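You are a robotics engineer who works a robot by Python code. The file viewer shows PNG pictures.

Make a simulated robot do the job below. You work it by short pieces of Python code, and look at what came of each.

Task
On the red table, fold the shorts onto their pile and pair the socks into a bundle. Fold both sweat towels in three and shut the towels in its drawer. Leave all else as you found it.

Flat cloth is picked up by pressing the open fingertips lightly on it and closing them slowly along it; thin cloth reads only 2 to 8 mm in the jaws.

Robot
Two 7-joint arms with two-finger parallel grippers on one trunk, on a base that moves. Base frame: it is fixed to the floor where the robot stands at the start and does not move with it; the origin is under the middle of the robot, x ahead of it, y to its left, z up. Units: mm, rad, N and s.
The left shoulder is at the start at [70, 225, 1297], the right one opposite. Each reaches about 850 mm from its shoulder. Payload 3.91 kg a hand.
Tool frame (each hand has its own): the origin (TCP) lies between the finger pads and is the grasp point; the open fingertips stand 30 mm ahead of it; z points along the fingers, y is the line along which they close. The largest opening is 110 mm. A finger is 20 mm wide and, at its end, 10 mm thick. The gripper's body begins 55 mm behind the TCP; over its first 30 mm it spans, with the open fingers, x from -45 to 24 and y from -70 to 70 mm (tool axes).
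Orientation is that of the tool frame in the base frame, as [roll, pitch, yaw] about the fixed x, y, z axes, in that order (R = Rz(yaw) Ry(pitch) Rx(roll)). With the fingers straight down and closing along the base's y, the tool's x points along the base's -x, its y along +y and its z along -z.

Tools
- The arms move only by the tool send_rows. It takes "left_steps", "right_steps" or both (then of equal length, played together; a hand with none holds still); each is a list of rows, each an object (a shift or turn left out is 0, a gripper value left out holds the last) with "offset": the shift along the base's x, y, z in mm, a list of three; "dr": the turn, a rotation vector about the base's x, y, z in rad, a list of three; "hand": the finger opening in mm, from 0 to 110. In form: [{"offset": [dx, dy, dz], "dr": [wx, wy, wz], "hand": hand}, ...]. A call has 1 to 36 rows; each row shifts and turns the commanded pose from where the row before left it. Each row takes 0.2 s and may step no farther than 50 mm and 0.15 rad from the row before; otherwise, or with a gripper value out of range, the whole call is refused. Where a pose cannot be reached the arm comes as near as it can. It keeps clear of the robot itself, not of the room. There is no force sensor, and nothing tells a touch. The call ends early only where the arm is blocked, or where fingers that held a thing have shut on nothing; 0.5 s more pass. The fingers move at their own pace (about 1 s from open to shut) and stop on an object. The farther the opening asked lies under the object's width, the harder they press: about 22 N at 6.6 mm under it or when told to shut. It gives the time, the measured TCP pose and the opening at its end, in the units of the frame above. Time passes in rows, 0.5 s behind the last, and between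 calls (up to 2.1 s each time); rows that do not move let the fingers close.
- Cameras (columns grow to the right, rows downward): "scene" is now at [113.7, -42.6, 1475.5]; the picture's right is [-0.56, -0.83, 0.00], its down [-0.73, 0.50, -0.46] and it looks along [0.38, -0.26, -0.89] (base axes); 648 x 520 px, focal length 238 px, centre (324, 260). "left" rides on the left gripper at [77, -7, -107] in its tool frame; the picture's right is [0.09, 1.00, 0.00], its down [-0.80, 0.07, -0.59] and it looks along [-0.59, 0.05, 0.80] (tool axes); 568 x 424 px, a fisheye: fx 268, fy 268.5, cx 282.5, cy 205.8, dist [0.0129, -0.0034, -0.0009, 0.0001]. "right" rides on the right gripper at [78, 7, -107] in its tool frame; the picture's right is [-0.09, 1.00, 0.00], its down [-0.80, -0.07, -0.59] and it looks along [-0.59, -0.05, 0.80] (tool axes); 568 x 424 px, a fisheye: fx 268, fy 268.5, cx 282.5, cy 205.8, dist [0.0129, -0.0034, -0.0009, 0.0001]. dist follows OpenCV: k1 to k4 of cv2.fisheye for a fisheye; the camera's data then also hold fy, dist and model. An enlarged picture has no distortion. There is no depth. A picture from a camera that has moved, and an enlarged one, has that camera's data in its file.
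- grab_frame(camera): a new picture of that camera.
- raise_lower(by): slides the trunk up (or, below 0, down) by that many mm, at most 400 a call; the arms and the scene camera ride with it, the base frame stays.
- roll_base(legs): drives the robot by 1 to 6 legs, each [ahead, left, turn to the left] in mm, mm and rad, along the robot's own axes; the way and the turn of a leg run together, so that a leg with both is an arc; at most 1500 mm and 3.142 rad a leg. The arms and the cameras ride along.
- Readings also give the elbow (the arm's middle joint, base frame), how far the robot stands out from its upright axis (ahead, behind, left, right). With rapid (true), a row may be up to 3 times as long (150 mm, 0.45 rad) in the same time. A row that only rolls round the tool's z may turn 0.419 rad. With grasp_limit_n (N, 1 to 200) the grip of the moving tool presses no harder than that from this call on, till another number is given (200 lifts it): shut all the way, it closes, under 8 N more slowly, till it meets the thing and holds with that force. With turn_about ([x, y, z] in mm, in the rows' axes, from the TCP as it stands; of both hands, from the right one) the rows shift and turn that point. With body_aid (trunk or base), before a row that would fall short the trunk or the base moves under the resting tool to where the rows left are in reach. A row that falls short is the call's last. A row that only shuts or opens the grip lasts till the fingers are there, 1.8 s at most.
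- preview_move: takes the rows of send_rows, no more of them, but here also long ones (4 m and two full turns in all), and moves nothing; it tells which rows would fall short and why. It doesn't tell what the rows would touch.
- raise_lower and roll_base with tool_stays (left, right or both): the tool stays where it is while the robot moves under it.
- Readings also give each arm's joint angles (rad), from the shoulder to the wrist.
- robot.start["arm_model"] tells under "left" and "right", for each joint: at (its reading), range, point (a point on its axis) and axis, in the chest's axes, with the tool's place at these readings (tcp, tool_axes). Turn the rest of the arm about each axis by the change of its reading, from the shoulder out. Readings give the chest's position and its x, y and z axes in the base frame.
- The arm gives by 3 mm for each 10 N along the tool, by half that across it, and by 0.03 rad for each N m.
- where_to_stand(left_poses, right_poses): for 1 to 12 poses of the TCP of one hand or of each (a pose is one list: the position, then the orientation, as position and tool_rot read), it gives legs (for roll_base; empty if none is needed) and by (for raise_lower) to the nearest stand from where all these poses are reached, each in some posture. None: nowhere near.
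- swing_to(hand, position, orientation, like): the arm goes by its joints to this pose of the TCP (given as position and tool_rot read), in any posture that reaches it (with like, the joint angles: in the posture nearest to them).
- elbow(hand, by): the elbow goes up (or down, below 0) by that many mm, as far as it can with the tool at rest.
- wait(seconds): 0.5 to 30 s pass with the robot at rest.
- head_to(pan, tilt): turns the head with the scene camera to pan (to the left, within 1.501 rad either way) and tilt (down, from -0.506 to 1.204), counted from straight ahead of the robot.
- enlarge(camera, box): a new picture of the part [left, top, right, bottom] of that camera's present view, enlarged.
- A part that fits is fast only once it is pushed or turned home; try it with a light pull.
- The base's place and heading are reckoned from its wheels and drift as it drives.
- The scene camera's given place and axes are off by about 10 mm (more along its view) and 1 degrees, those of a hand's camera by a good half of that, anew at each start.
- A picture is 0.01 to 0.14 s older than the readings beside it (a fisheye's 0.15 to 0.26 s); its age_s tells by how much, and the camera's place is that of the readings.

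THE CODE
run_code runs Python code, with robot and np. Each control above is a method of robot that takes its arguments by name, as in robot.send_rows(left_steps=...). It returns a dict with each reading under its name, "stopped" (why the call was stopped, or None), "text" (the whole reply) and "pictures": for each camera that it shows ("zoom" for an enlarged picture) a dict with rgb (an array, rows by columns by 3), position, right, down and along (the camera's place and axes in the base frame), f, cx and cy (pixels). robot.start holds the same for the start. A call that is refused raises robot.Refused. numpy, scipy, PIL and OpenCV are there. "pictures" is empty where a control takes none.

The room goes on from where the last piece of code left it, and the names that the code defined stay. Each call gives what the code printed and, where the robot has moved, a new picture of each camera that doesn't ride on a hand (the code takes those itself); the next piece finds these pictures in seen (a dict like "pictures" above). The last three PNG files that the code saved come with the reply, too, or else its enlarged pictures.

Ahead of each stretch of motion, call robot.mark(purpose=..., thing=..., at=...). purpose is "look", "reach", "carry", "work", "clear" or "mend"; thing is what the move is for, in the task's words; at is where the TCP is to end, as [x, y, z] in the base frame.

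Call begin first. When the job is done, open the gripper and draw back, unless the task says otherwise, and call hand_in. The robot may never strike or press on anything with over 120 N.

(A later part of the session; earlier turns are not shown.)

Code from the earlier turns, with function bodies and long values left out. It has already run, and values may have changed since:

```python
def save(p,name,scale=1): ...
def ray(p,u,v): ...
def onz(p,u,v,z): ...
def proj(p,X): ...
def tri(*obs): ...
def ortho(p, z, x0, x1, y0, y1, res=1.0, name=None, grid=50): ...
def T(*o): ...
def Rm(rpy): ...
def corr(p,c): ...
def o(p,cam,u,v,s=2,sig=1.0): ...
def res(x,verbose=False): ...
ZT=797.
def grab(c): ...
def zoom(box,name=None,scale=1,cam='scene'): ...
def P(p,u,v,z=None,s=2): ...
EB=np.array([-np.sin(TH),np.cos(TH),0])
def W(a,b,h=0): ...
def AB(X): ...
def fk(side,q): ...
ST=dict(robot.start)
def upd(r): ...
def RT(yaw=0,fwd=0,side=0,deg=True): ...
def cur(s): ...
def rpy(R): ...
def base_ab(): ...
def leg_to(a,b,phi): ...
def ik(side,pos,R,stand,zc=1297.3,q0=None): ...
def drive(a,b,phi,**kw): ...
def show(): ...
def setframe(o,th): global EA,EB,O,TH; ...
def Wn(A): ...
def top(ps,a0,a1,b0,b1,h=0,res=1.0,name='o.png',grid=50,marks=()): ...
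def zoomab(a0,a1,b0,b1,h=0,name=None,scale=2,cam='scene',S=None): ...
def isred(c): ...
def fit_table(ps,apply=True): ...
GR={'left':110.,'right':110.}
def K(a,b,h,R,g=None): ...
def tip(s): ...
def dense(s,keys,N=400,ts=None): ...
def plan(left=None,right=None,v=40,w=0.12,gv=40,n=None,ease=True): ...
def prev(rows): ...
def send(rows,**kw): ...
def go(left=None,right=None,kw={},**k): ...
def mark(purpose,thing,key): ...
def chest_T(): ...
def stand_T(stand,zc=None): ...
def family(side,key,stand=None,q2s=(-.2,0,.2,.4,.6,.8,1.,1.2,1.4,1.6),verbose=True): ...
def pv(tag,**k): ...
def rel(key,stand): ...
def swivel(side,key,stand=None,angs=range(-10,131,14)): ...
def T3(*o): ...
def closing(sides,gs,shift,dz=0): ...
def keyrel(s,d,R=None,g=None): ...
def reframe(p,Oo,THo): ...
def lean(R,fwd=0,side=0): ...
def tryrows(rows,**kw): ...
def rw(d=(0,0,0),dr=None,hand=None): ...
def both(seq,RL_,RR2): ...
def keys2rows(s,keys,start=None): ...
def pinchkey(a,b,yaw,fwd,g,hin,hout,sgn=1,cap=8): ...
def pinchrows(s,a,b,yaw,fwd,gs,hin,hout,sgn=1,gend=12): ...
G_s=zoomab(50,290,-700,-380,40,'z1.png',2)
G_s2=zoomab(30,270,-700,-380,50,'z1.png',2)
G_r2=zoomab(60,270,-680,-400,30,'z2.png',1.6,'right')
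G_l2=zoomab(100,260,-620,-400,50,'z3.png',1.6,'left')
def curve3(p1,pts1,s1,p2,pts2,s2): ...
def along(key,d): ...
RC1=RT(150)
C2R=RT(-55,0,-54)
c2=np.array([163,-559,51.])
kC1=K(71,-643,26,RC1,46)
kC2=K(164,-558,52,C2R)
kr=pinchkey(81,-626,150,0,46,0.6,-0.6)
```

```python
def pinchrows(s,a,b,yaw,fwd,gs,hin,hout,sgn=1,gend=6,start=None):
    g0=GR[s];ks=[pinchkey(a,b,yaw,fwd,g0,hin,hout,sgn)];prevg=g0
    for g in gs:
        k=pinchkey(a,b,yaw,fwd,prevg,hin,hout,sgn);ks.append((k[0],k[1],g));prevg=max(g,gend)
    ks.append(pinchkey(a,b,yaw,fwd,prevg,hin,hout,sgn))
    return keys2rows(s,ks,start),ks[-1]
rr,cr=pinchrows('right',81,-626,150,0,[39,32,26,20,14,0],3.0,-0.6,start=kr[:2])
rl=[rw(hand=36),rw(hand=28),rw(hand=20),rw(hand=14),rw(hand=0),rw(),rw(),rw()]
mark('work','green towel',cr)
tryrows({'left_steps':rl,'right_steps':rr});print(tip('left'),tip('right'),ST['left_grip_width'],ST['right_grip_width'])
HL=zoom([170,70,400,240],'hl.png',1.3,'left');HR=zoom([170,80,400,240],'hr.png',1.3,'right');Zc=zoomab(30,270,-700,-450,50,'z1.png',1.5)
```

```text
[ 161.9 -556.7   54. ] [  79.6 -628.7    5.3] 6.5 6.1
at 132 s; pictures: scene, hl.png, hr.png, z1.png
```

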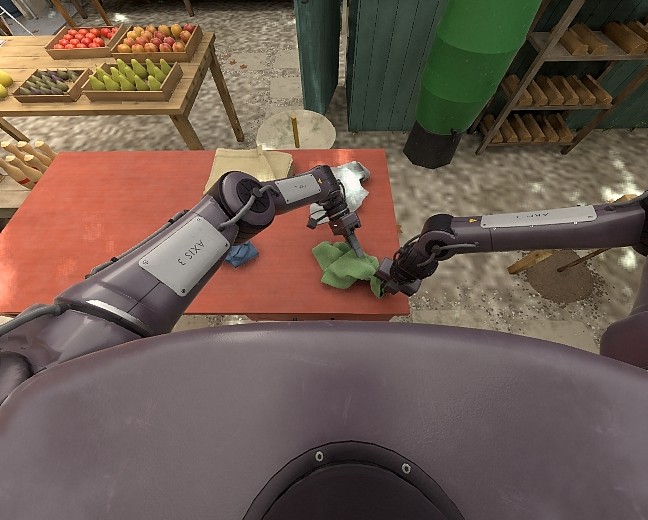

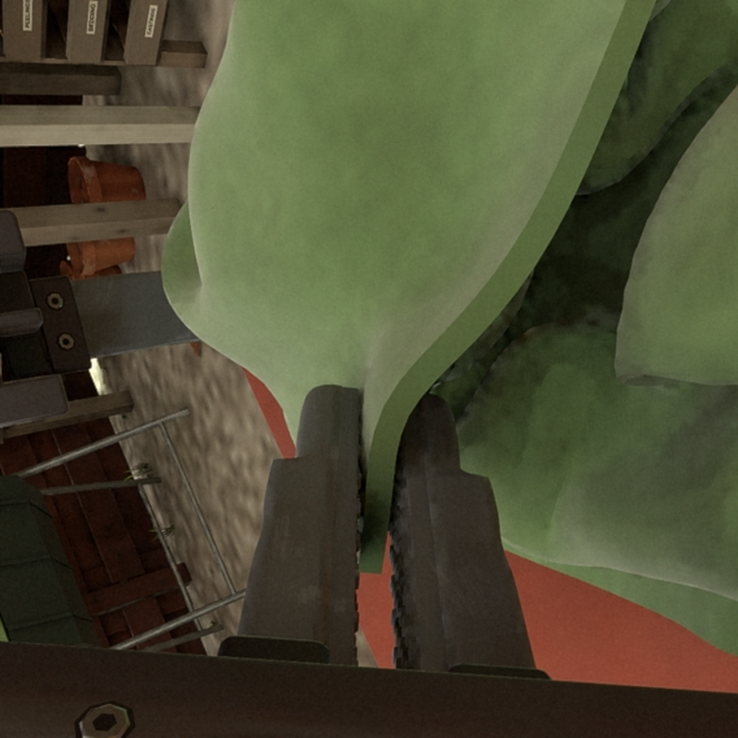

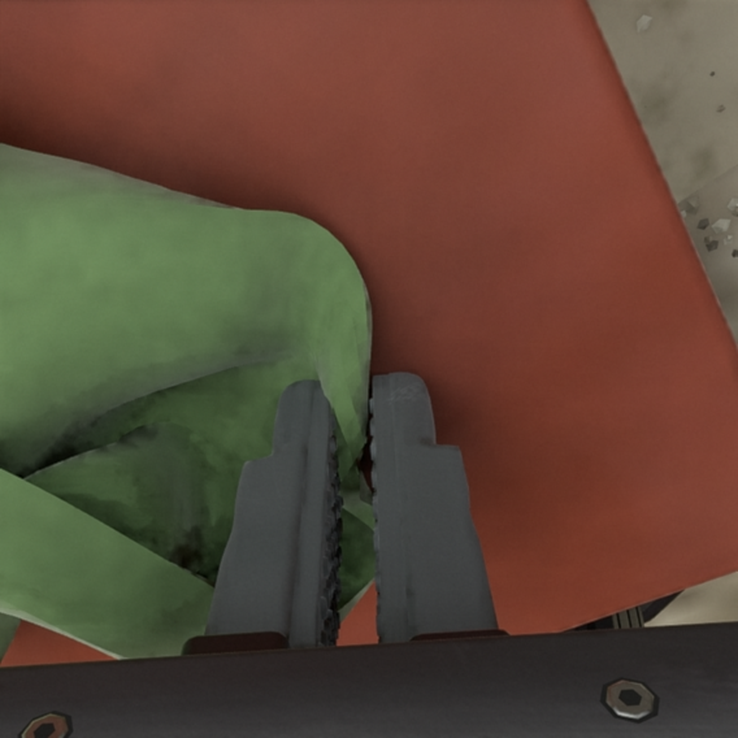

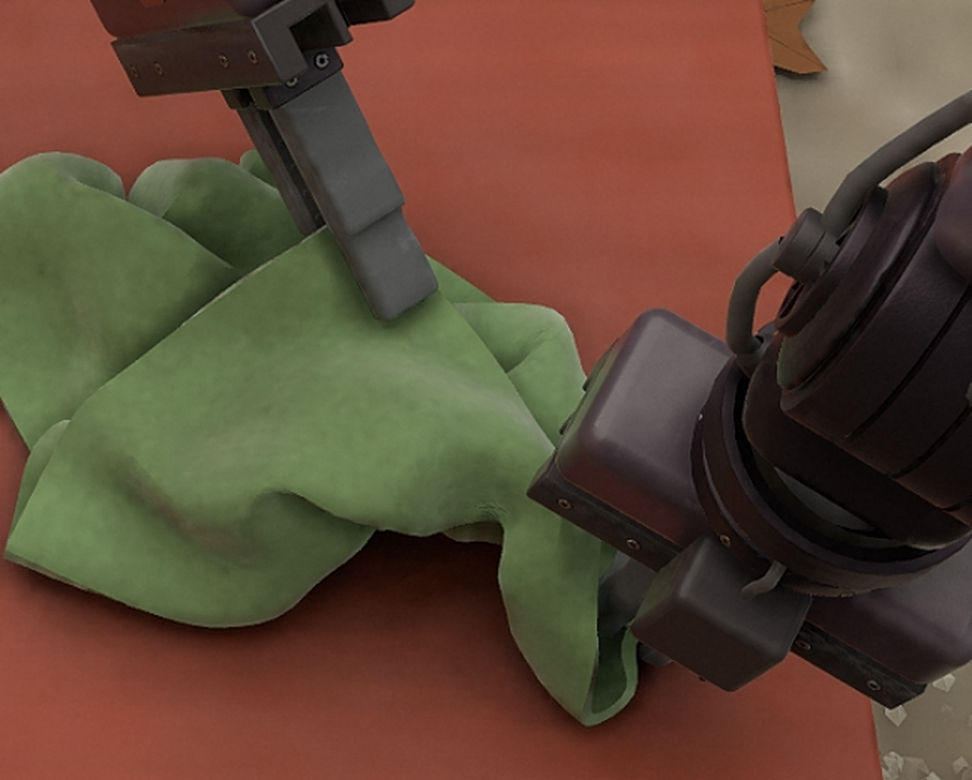

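```python
kl=K(160,-520,135,RT(-70,0,-48));kr=K(110,-680,115,RT(120,0,-12))
mark('work','green towel',kl)
if tryrows(plan([K(164,-550,90,RT(-58,0,-52)),kl],[K(82,-640,50,RT(145,0,-8)),kr],v=28)):
    print(tip('left'),tip('right'),ST['left_grip_width'],ST['right_grip_width'])
    HL=zoom([140,40,430,250],'hl.png',1.3,'left');HR=zoom([140,40,430,250],'hr.png',1.3,'right');Zc=zoomab(30,270,-730,-400,130,'z1.png',1.8)
```

```text
[ 159.9 -520.6  136.3] [ 110.4 -680.2  111.8] 4.9 4.9
at 135 s; pictures: scene, hl.png, hr.png, z1.png
```

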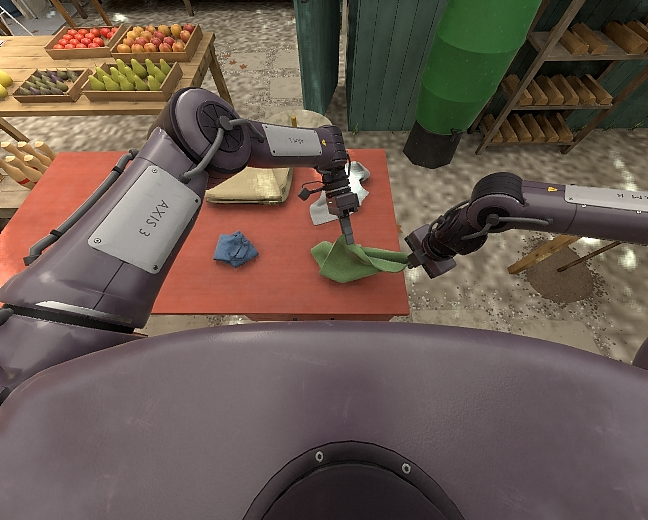

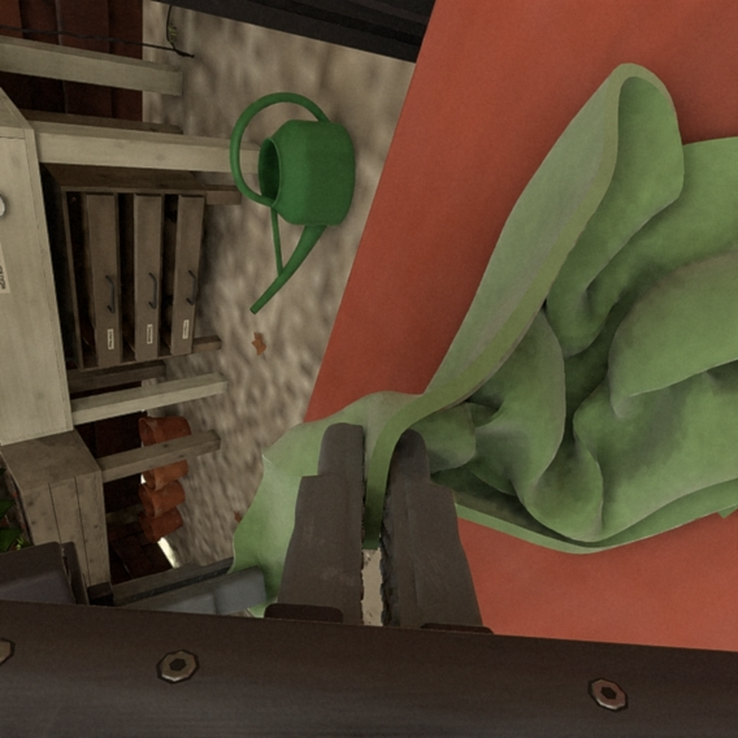

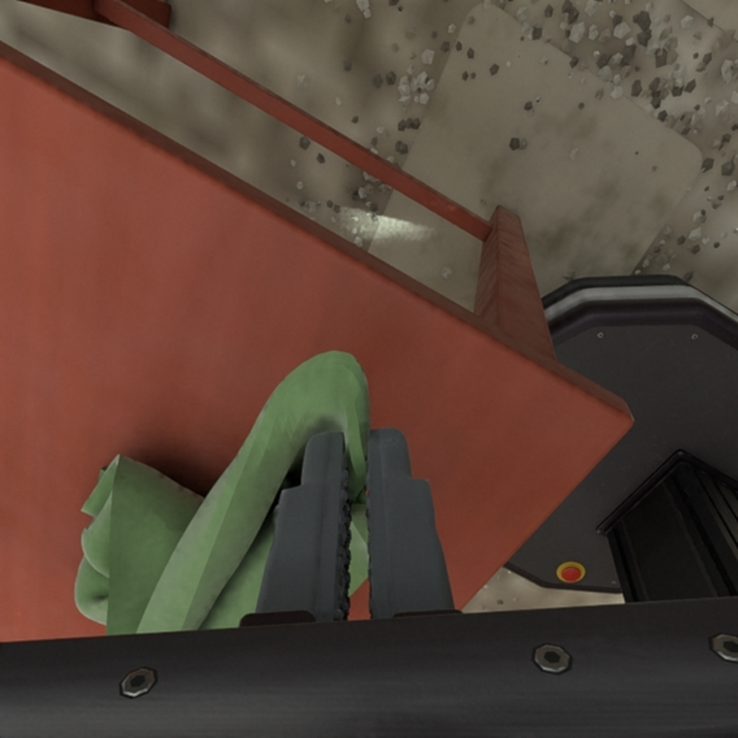

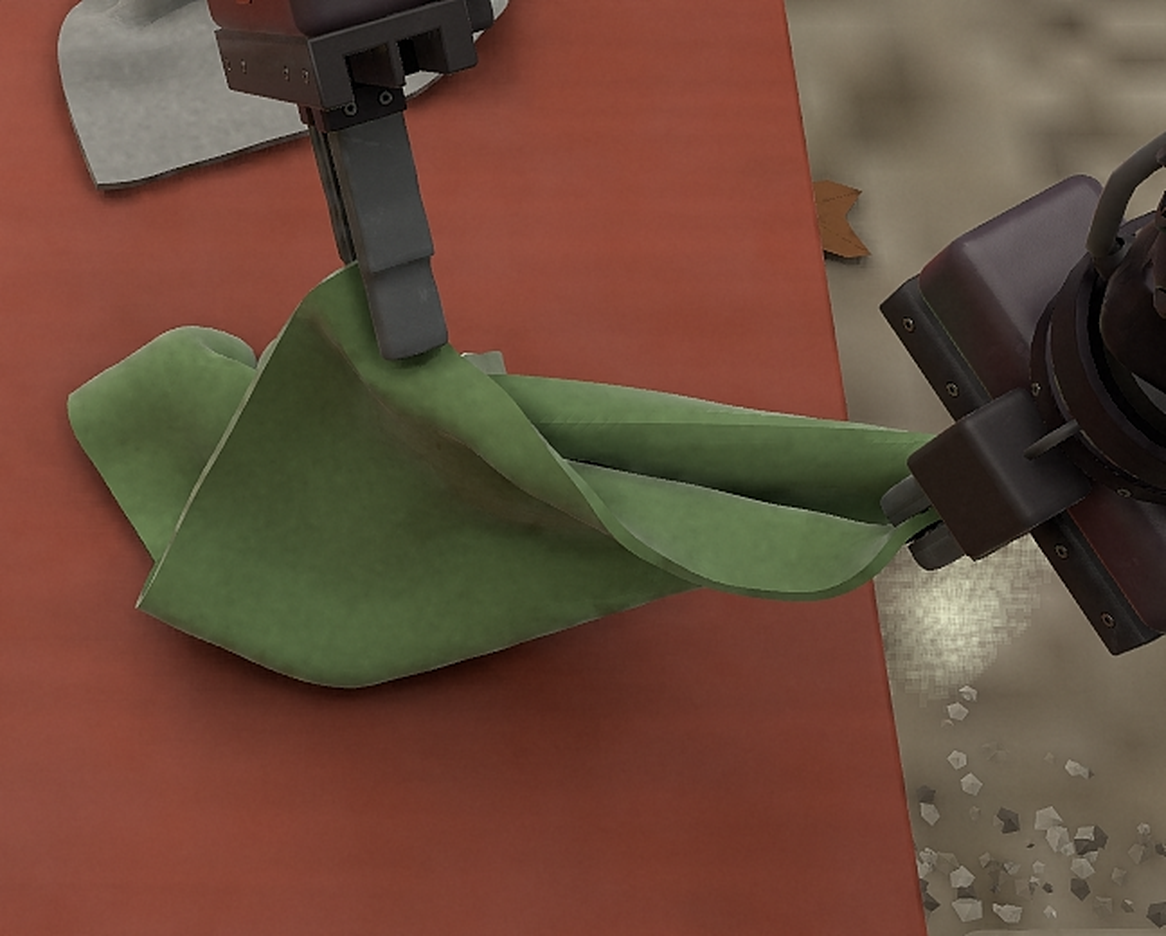

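```python
def hold(s,fwd,inw,yaw=0):
    "jaw plane along b; fingers lean inward by inw (about the closing axis), then ahead by fwd"
    sg=1 if s=='left' else -1
    return lean(lean(RT(-90*sg+yaw),0,-sg*inw),fwd)
for fw,inw in [(55,30),(65,35),(45,35)]:
    lk=[K(175,-470,230,lean(lean(RT(-85),0,-38),0)),K(210,-430,350,hold('left',fw*.6,inw)),K(230,-410,460,hold('left',fw,inw))]
    rk=[K(160,-655,225,hold('right',12,15,10)),K(210,-618,350,hold('right',fw*.6,inw)),K(230,-598,460,hold('right',fw,inw))]
    pv(f'{fw} {inw}',left=lk,right=rk,v=32)
```

```text
55 30 18 | every row is in reach
65 35 20 | every row is in reach
45 35 17 | every row is in reach
at 135 s; pictures: scene
```

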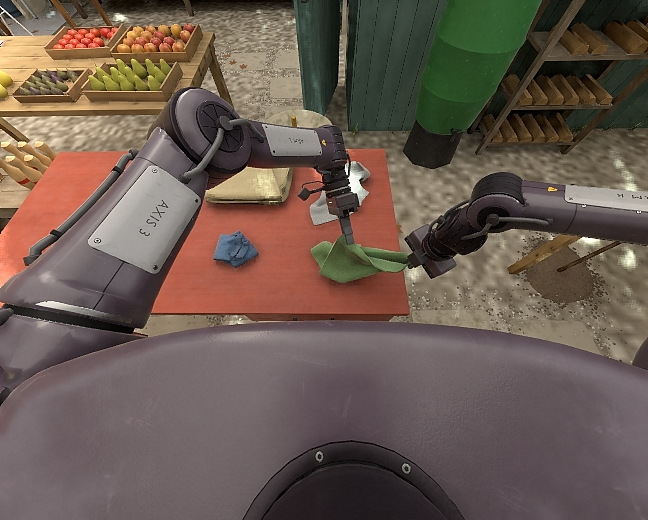

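```python
fw,inw=50,32
lk=[K(175,-470,230,lean(RT(-85),0,-38)),K(210,-430,350,hold('left',fw*.6,inw)),K(230,-410,460,hold('left',fw,inw))]
rk=[K(160,-652,225,hold('right',12,15,10)),K(210,-616,350,hold('right',fw*.6,inw)),K(230,-598,460,hold('right',fw,inw))]
mark('work','green towel',lk[-1])
if tryrows(plan(lk,rk,v=30)):
    show()
    HL=zoom([40,0,530,300],'hl.png',1.3,'left');HR=zoom([40,0,530,300],'hr.png',1.3,'right');Zc=zoomab(180,280,-700,-320,470,'z1.png',1.8)
```

```text
left [ 210.2 -392.9  476. ] z [ 0.65 -0.53 -0.54] y [0.64 0.   0.77] grip 3.0 q [ 2.49  1.01 -2.1   2.28 -0.64 -0.06  1.1 ] elb [-1.011e+02  3.000e-01  6.320e+02]
right [ 210.3 -612.9  476.9] z [ 0.65  0.53 -0.55] y [-0.64  0.   -0.77] grip 4.9 q [ 1.98  1.29 -1.52  2.27 -0.9   0.01  0.86] elb [-123.2 -977.4  542. ]
base (array([-287.2, -468.8]), np.float64(-0.1)) chest z 1297.3 t 139.0
at 141 s; pictures: scene, hl.png, hr.png, z1.png
```

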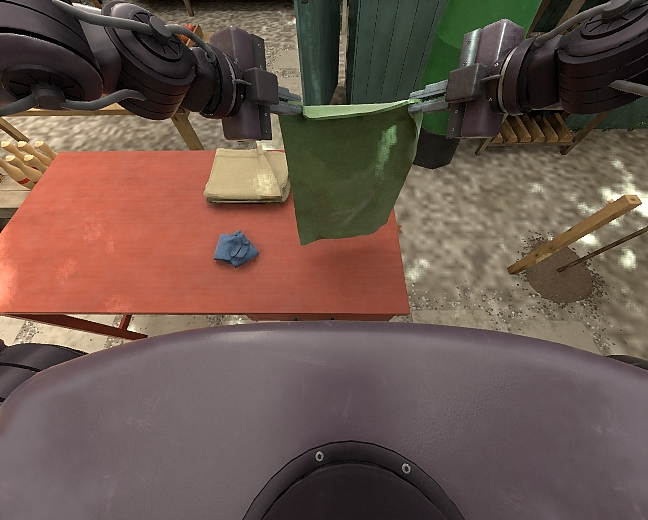

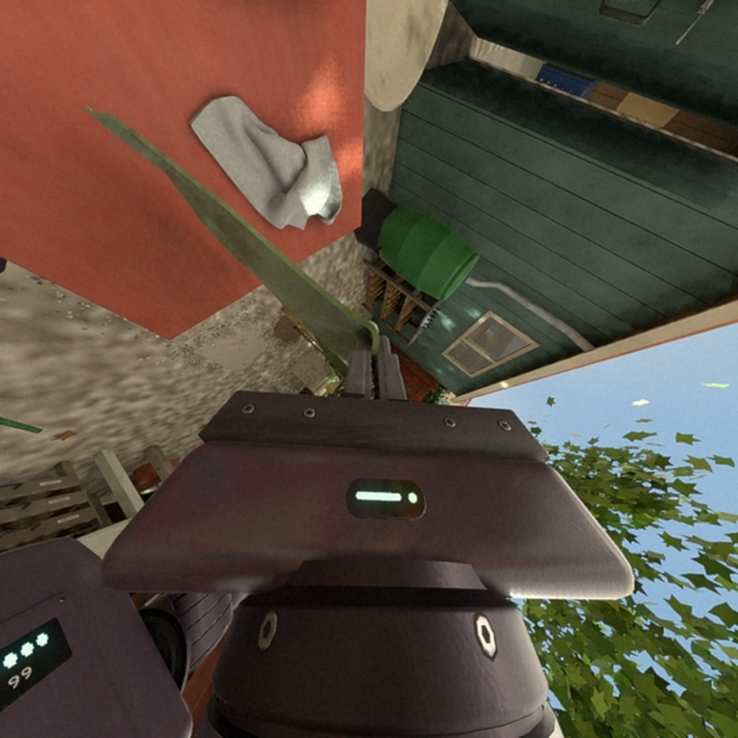

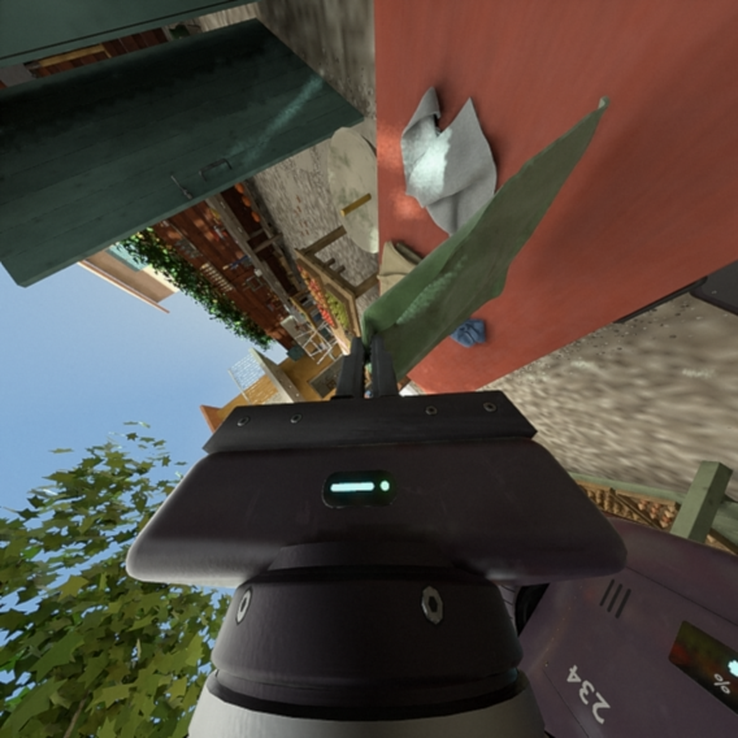

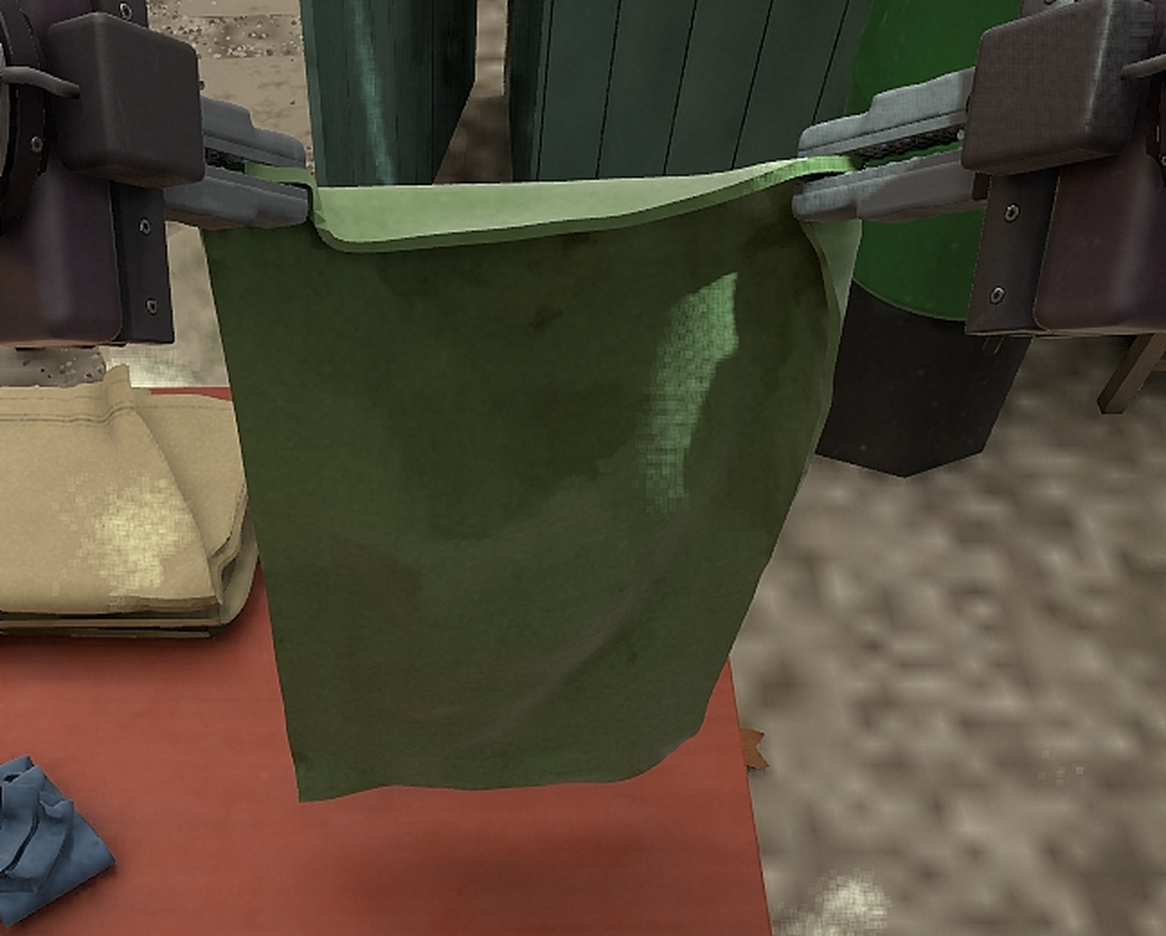

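```python
print(tip('left'),tip('right'))
print(T3((Zc,299,801,1.8),(HL,88,108,1.3)),T3((Zc,699,735,1.8),(HR,605,98,1.3)),T3((Zc,299,801,1.8),(HR,500,296,1.3)))
print([AB(P(Zc,u,v,ZT+h,1.8)) for u,v,h in[(245,170,475),(203,230,440),(330,245,455)]])
HR=zoom([230,110,400,240],'hr.png',1.5,'right');HL=zoom([170,110,340,240],'hl.png',1.5,'left');Zd=zoom([380,70,470,150],'z1.png',1.5)
```

```text
[ 229.6 -409.   459.8] [ 229.8 -597.   460.5]
(array([ 206.4, -372.6,   69.9]), [0.8, 0.8]) (array([ 251.2, -643.7,   79.7]), [1.6, 1.6]) (array([ 205.6, -375.4,   64.9]), [4.6, 4.6])
[array([ 209.5, -399.1,  475. ]), array([ 233. , -376.1,  440. ]), array([ 199.8, -426.6,  455. ])]
at 143 s; pictures: hr.png, hl.png, z1.png
```

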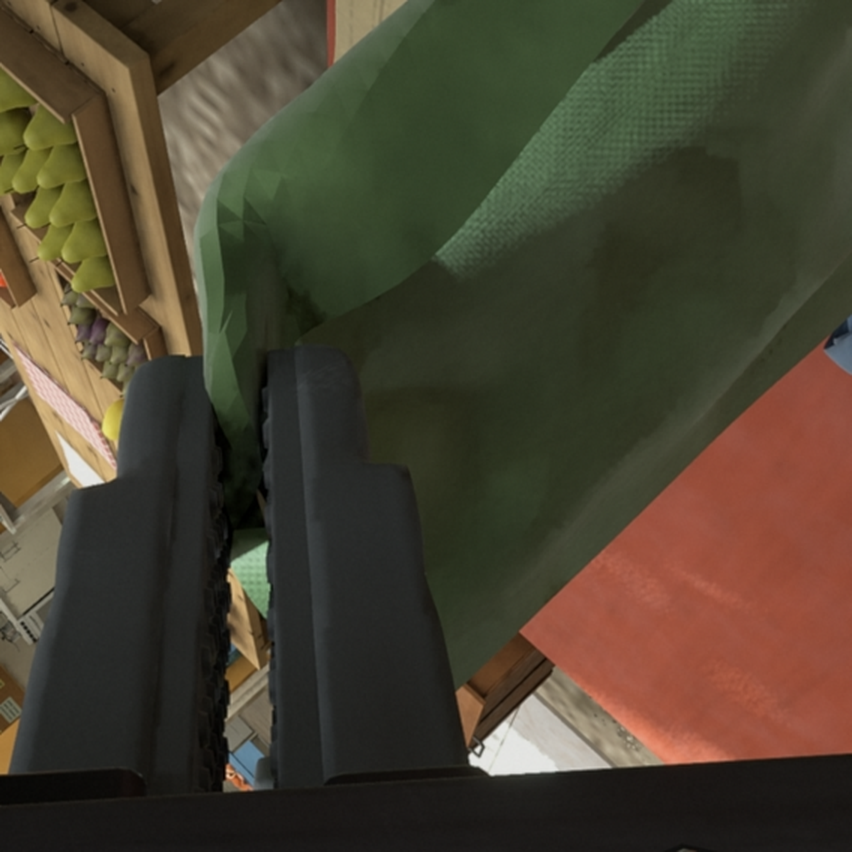

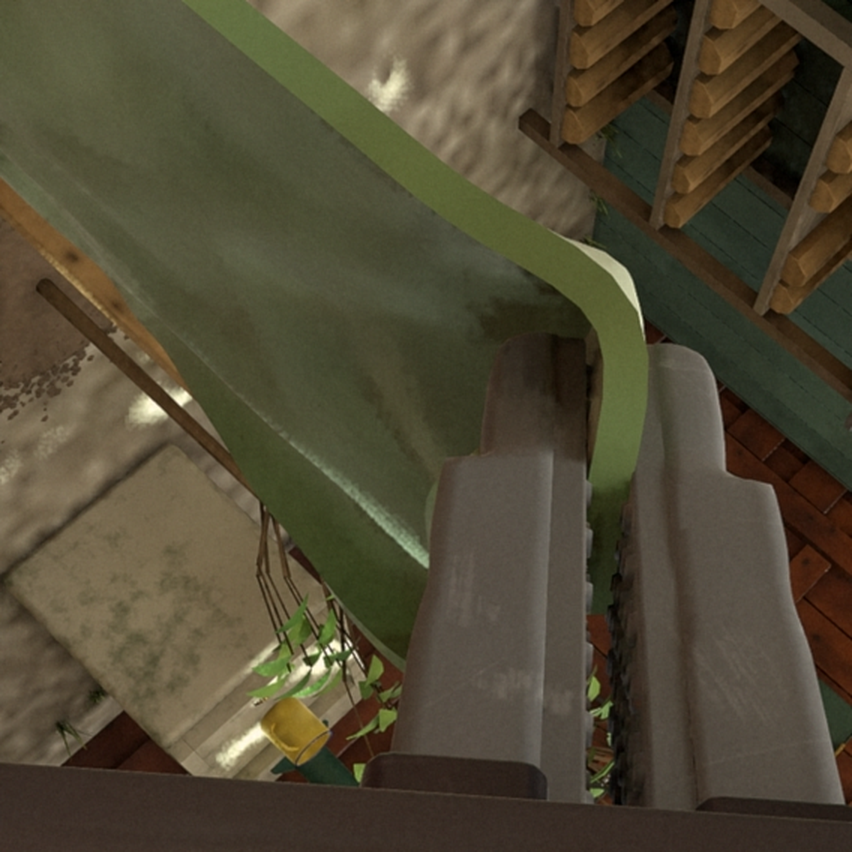

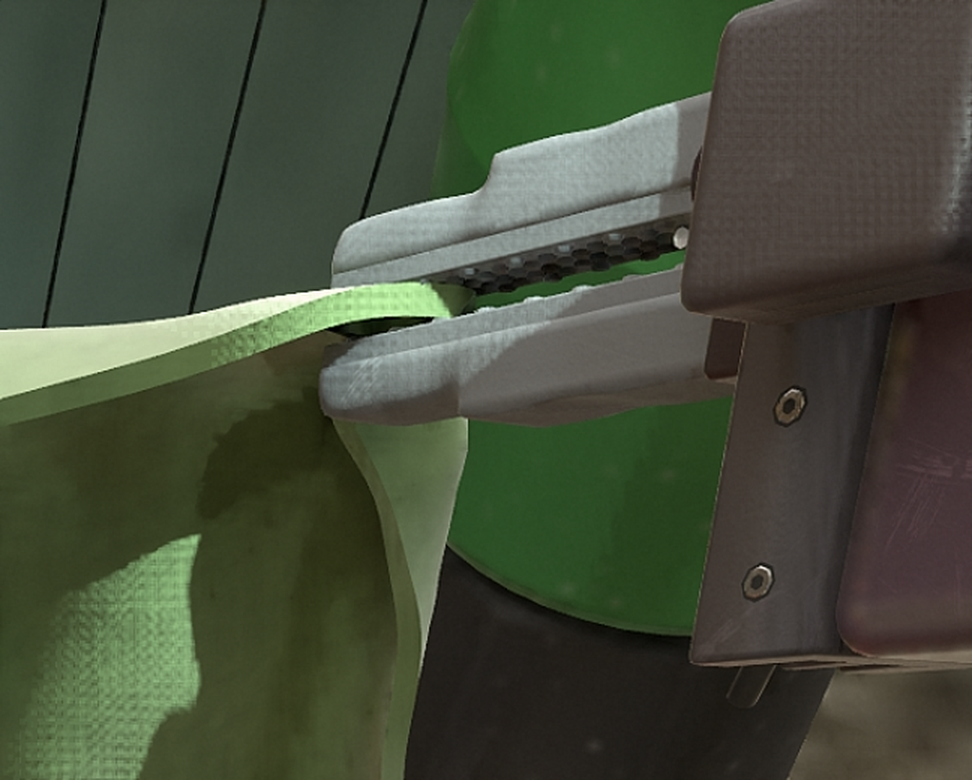

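```python
kl=K(235,-375,485,hold('left',52,32));kr=K(235,-563,485,hold('right',52,32))
mark('carry','green towel',K(310,274,485,kl[1]))
if tryrows(plan([kl],[kr],v=25)):
    drive(-212,180,0)
    S=grab('scene');Za=zoomab(60,740,350,740);Zb=zoomab(60,740,-500,0);fit_table([S,Za,Zb]);show();print(tip('left'),tip('right'))
```

```text
drive None (array([-213.1,  185.2]), np.float64(1.2))
table shift [2.2375 8.7444 0.011 ] [(17, 10, -0.6), (60, 60, 0.0), (86, 86, -0.1), (47, 47, -0.3)]
left [288.6 294.1 500.4] z [ 0.67 -0.53 -0.52] y [0.61 0.01 0.79] grip 3.0 q [ 2.52  1.13 -2.07  2.27 -0.71  0.01  1.01] elb [-52.1 669.7 611. ]
right [290.8  74.7 500.1] z [ 0.67  0.53 -0.52] y [-0.62  0.   -0.79] grip 4.9 q [ 2.05  1.16 -1.53  2.25 -0.91 -0.05  0.96] elb [ -16.6 -312.3  564. ]
base (array([-213.4,  178.8]), np.float64(0.5)) chest z 1296.7 t 148.5
[308.8 278.4 484.8] [310.8  90.6 484.4]
at 150 s; pictures: scene, 344_zoom.png, 346_zoom.png
```

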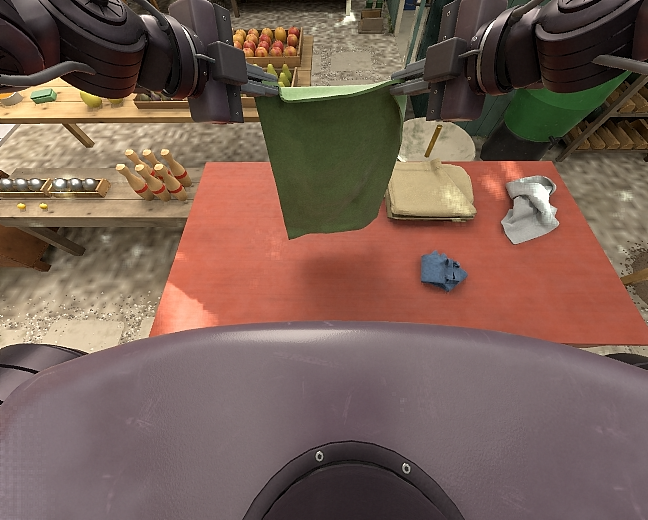

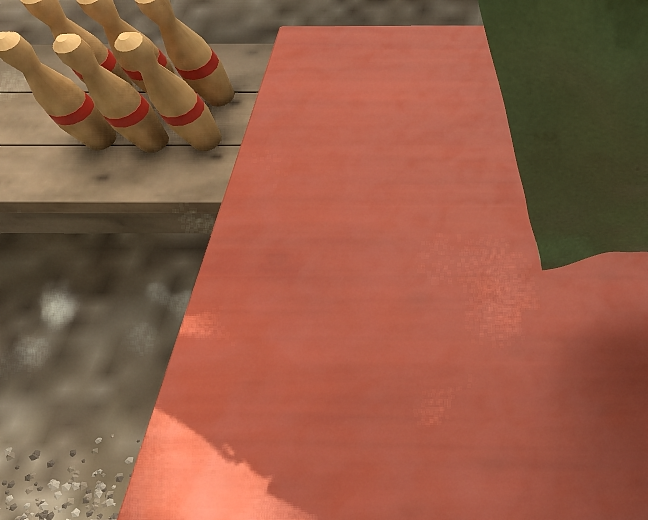

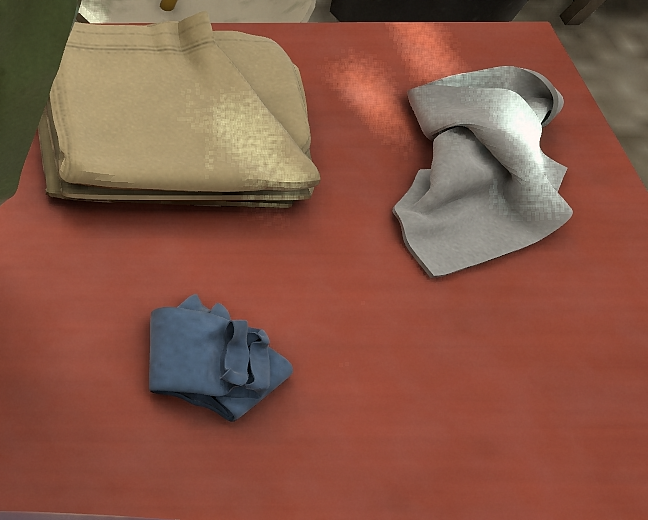

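```python
path=[(450,460,55),(535,412,55),(500,378,53),(435,338,50),(355,275,45),(275,205,38),(195,132,28),(125,92,16),(88,76,8)]
lk=[K(a,278,h,hold('left',f,32)) for a,h,f in path];rk=[K(a,90,h,hold('right',f,32)) for a,h,f in path]
rows=plan(lk,rk,v=28);print(len(rows['left_steps']))
mark('work','green towel',lk[-1])
if tryrows(rows):
    show();S=grab('scene');Zc=zoomab(50,520,-20,390,30,'z1.png',1.8);top([S,Zc],30,520,-50,420,h=3,res=.5,marks=[tip('left'),tip('right')])
    HL=zoom([40,0,530,300],'hl.png',1.3,'left')
```

```text
30
left [ 84.1 292.8 101.3] z [ 0.12 -0.53 -0.84] y [0.99 0.   0.14] grip 3.0 q [ 1.34  1.19 -2.13  2.29 -0.43 -0.27  0.68] elb [-21.2 677.2 460. ]
right [ 83.7  73.5 101.7] z [ 0.12  0.53 -0.84] y [-0.99  0.   -0.14] grip 4.9 q [ 1.26  1.19 -2.06  2.3  -0.45 -0.29  0.69] elb [ -19.4 -316.8  452. ]
base (array([-213.4,  178.9]), np.float64(0.5)) chest z 1296.3 t 156.4
at 157 s; pictures: scene, z1.png, o.png, hl.png
```

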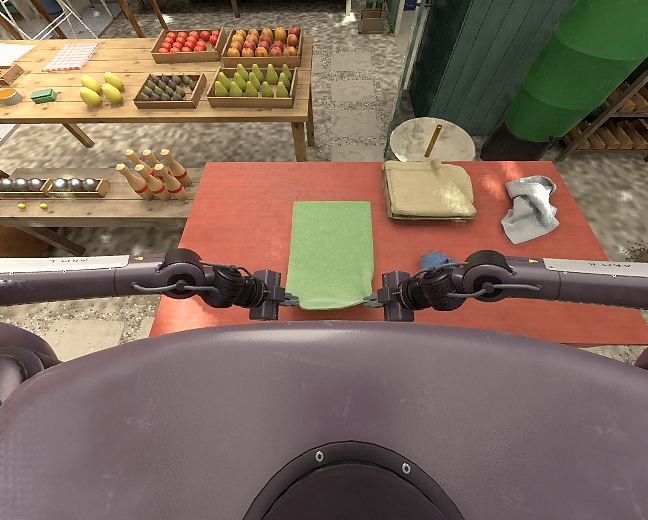

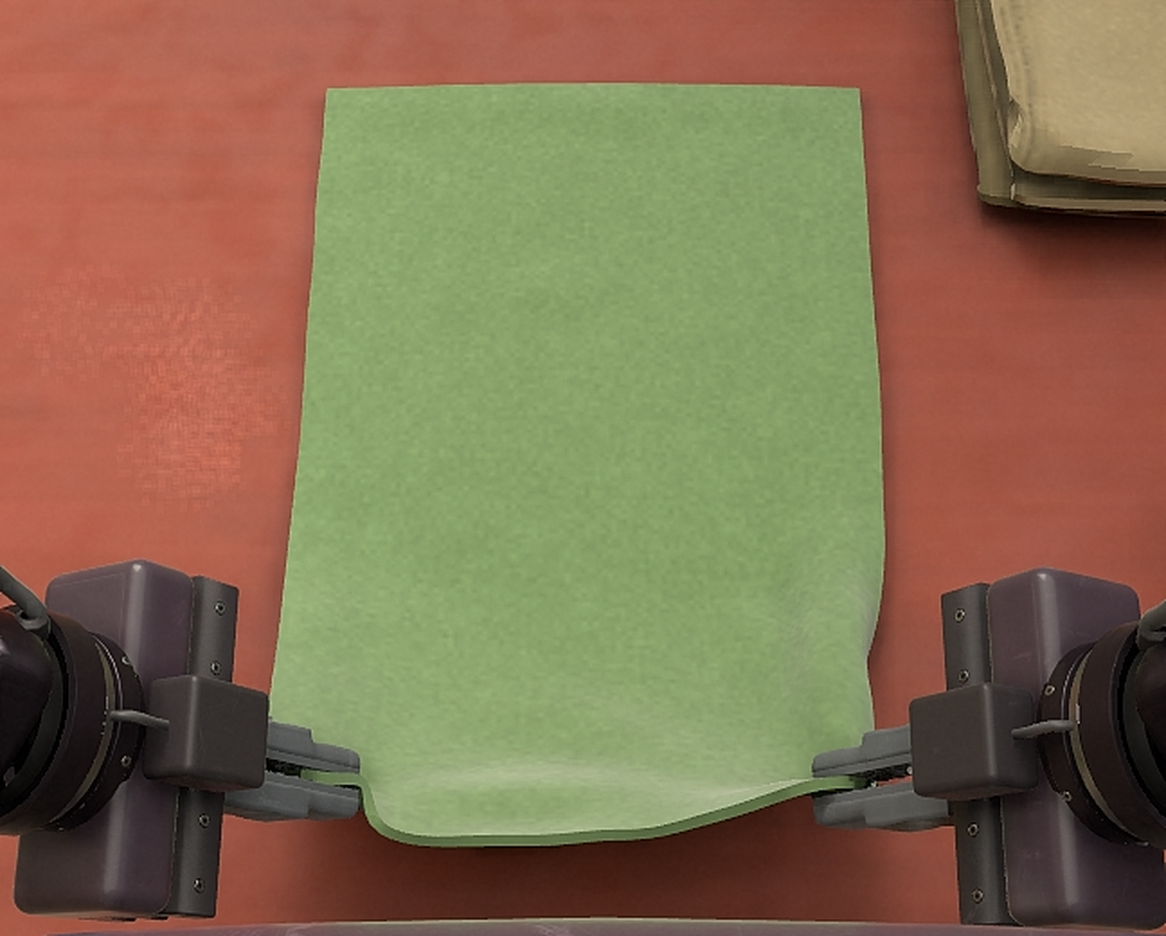

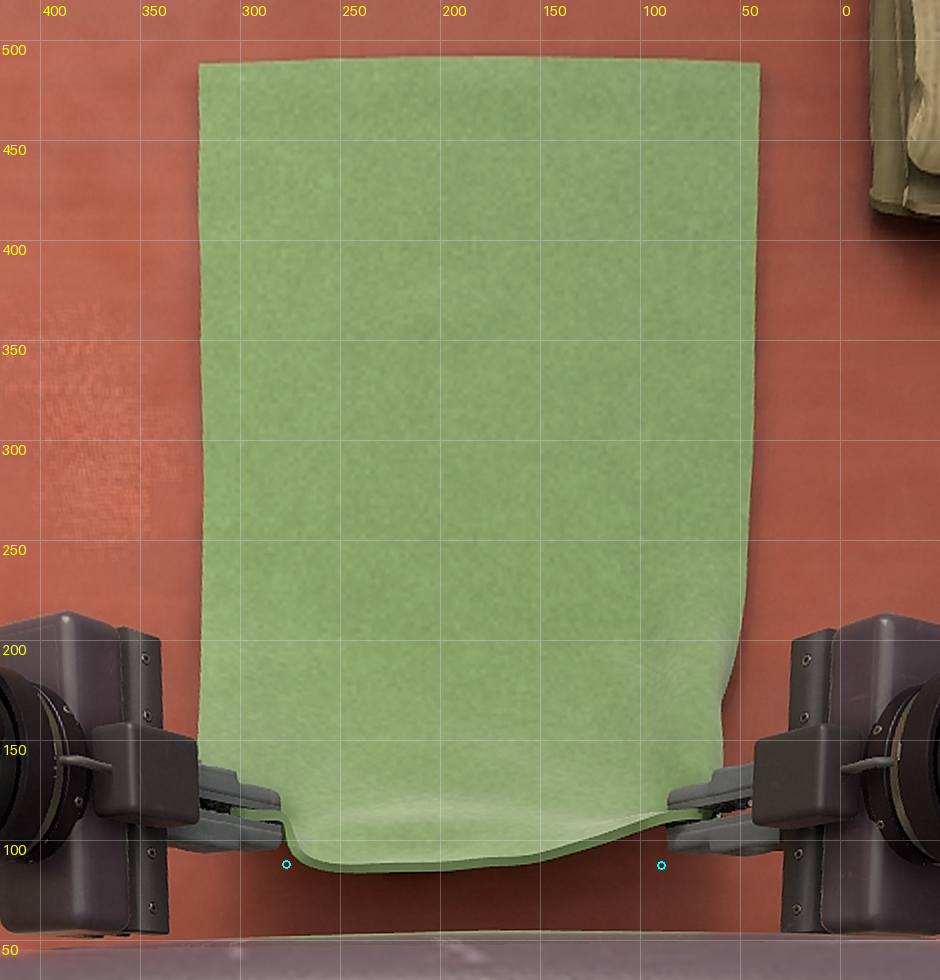

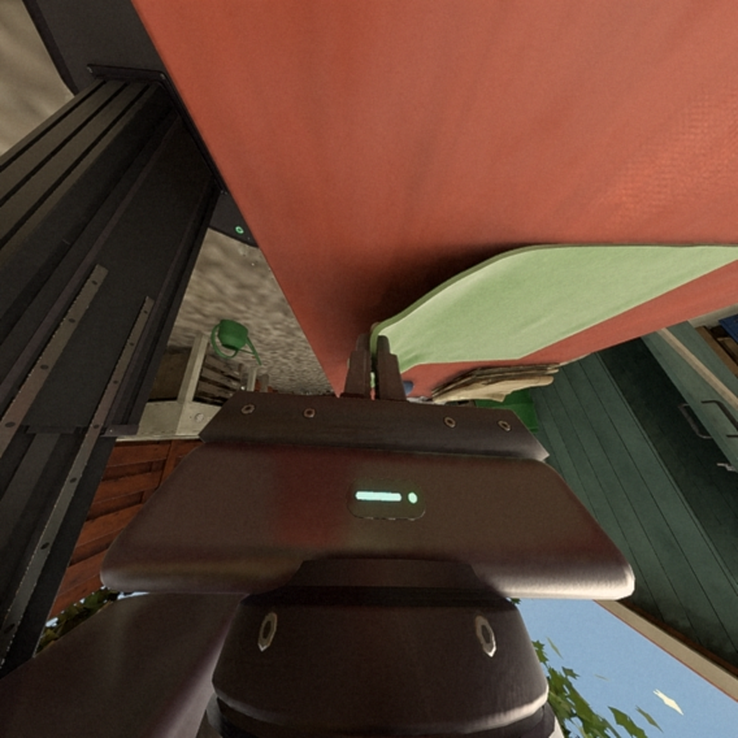

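```python
print('far right',T3((Zc,860,88,1.8),(HL,518,359,1.3)))
HL2=zoom([250,110,480,230],'hl.png',2,'left');HR2=zoom([90,110,330,230],'hr.png',2,'right')
for u,v in [(738,247),(650,245),(560,243),(530,245),(500,253),(470,269),(440,289),(410,307),(385,319),(374,330)]:
    o_,d_=ray(HL,u/1.3,v/1.3)
    print((u,v),[AB(o_+d_*((bb-AB(o_)[1])/(d_@EB))).tolist() for bb in (320,310)])
print(AB(HL['position']))
```

```text
far right (array([485.5,  41.2,   7.4]), [0.4, 0.4])
(738, 247) [[451.7, 320.0, 9.2], [494.6, 310.0, -6.2]]
(650, 245) [[348.8, 320.0, 8.4], [380.2, 310.0, -7.1]]
(560, 243) [[255.4, 320.0, 7.7], [276.3, 310.0, -7.9]]
(530, 245) [[225.1, 320.0, 10.8], [242.6, 310.0, -4.4]]
(500, 253) [[193.7, 320.0, 20.9], [207.6, 310.0, 6.7]]
(470, 269) [[162.4, 320.0, 38.4], [172.8, 310.0, 26.2]]
(440, 289) [[134.0, 320.0, 57.4], [141.3, 310.0, 47.4]]
(410, 307) [[109.8, 320.0, 72.2], [114.3, 310.0, 63.9]]
(385, 319) [[92.1, 320.0, 81.0], [94.6, 310.0, 73.7]]
(374, 330) [[84.4, 320.0, 88.8], [86.0, 310.0, 82.3]]
[ 69.6 409.  146.6]
at 157 s; pictures: hl.png, hr.png
```

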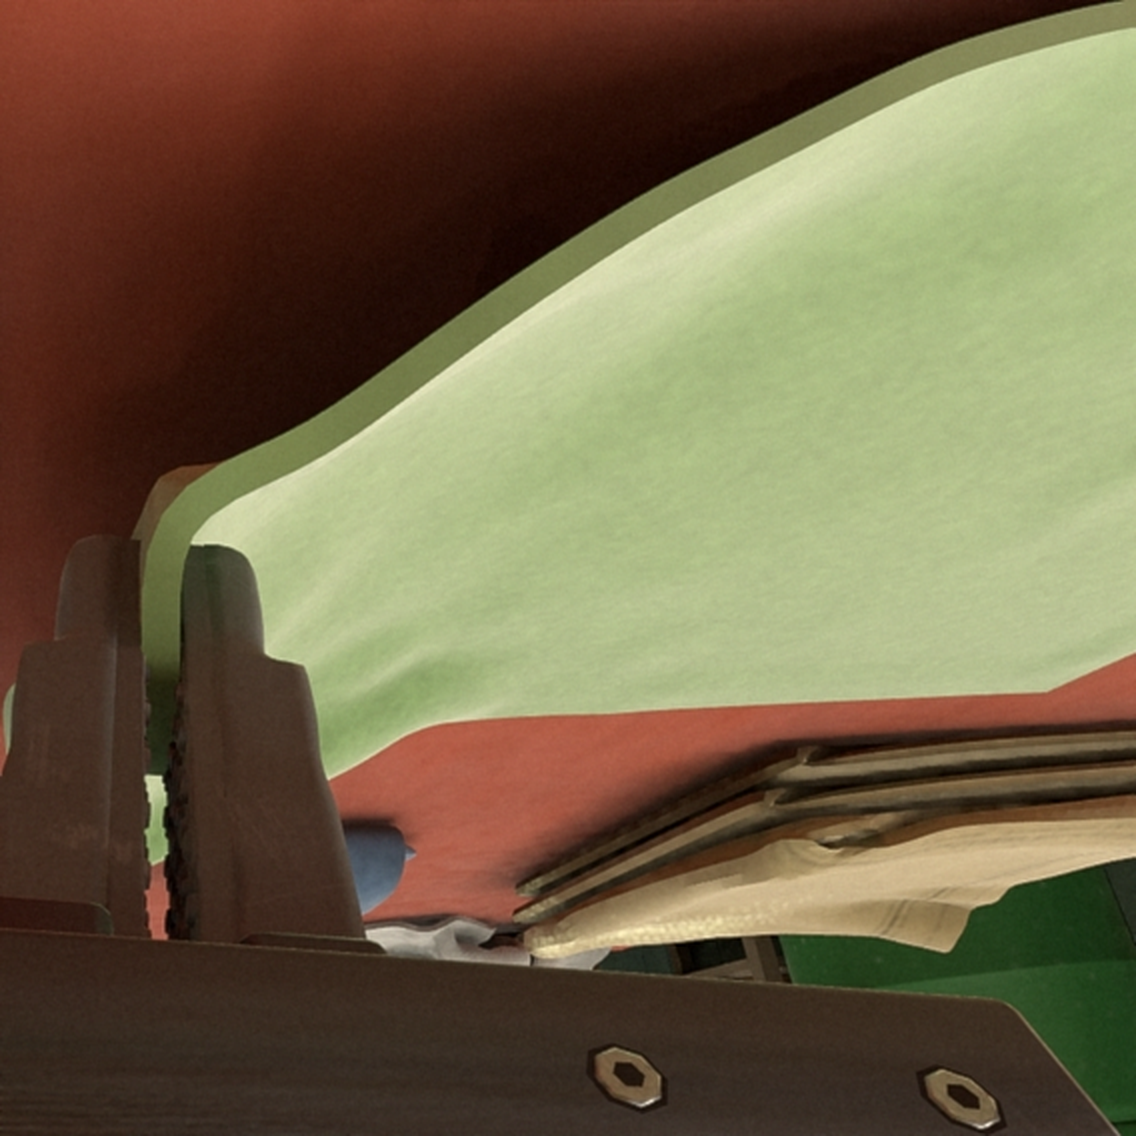

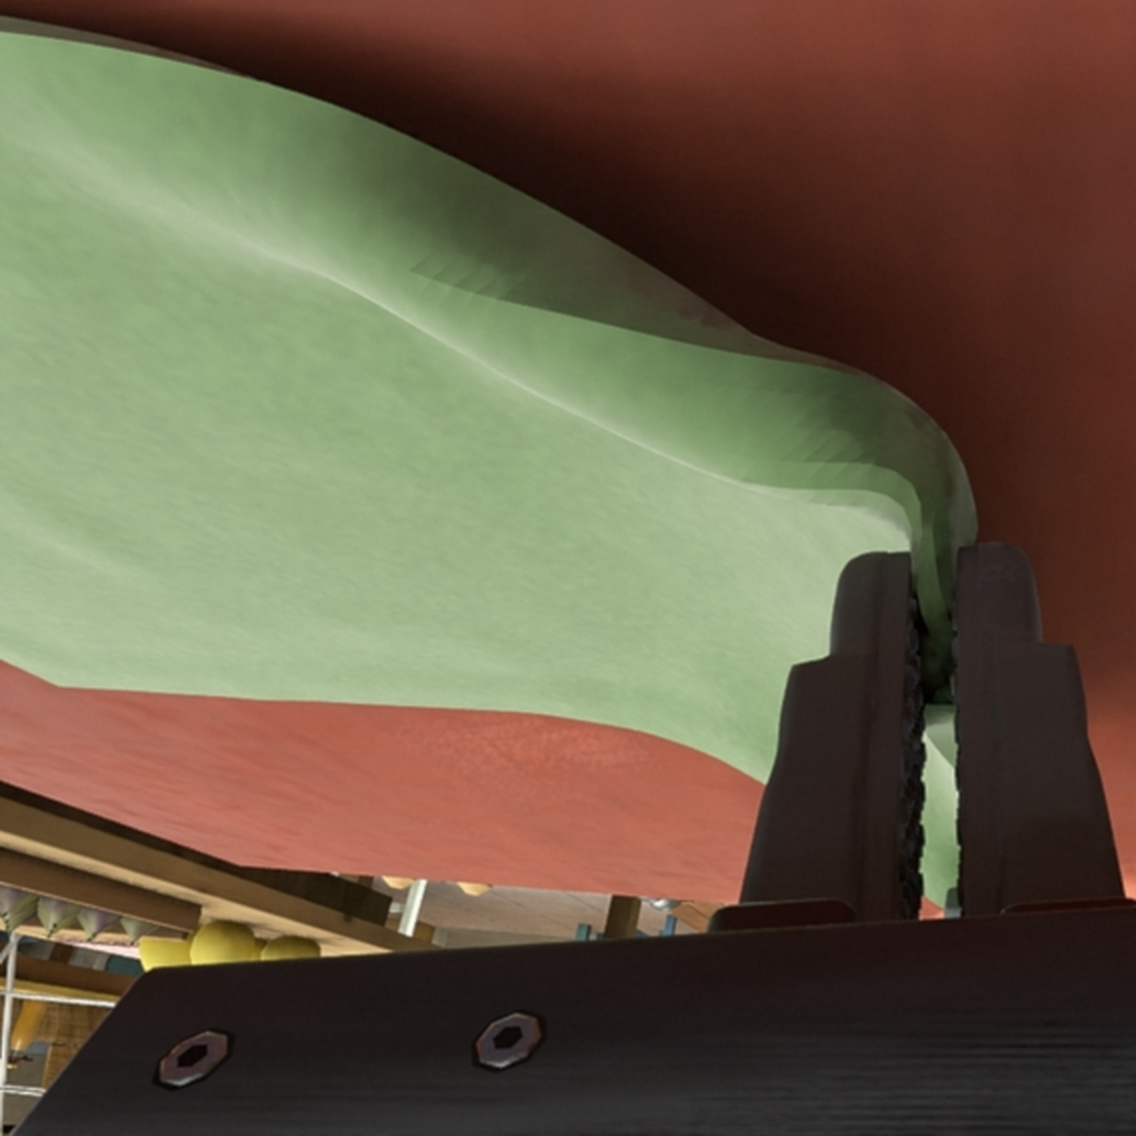

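```python
for bk in (-35,-25,-15):
    path=[(130,106,0,282),(195,118,-8,288),(260,86,bk*.6,292),(303,20,bk,294)]
    lk=[K(a,b,h,hold('left',f,32)) for a,h,f,b in path];rk=[K(a,89,h,hold('right',f,32)) for a,h,f,b in path]
    rows=plan(lk,rk,v=26)
    r=robot.preview_move(**rows);print(bk,r['text'][:200])
    if 'every row' in r['text']: break
mark('work','green towel',lk[-1])
if tryrows(rows):
    show();S=grab('scene');Zc=zoomab(130,520,-20,390,30,'z1.png',1.8);top([S,Zc],130,520,-50,420,h=8,res=.5,marks=[tip('left'),tip('right')])
    HL=zoom([100,40,470,260],'hl.png',1.3,'left')
```

```text
-35 every row is in reach
left [320.2 307.   41.8] z [-0.49 -0.53 -0.69] y [ 0.82  0.   -0.58] grip 3.4 q [ 1.25  0.07 -2.48  0.39 -0.74  1.43  0.96] elb [138.6 414.6 391. ]
right [320.5  76.   42.6] z [-0.49  0.54 -0.69] y [-0.82 -0.    0.57] grip 4.9 q [ 1.24  0.03 -2.44  0.36 -0.8   1.41  0.93] elb [139.5 -41.2 388. ]
base (array([-213.4,  178.9]), np.float64(0.5)) chest z 1297.1 t 159.7
at 160 s; pictures: scene, z1.png, o.png, hl.png
```

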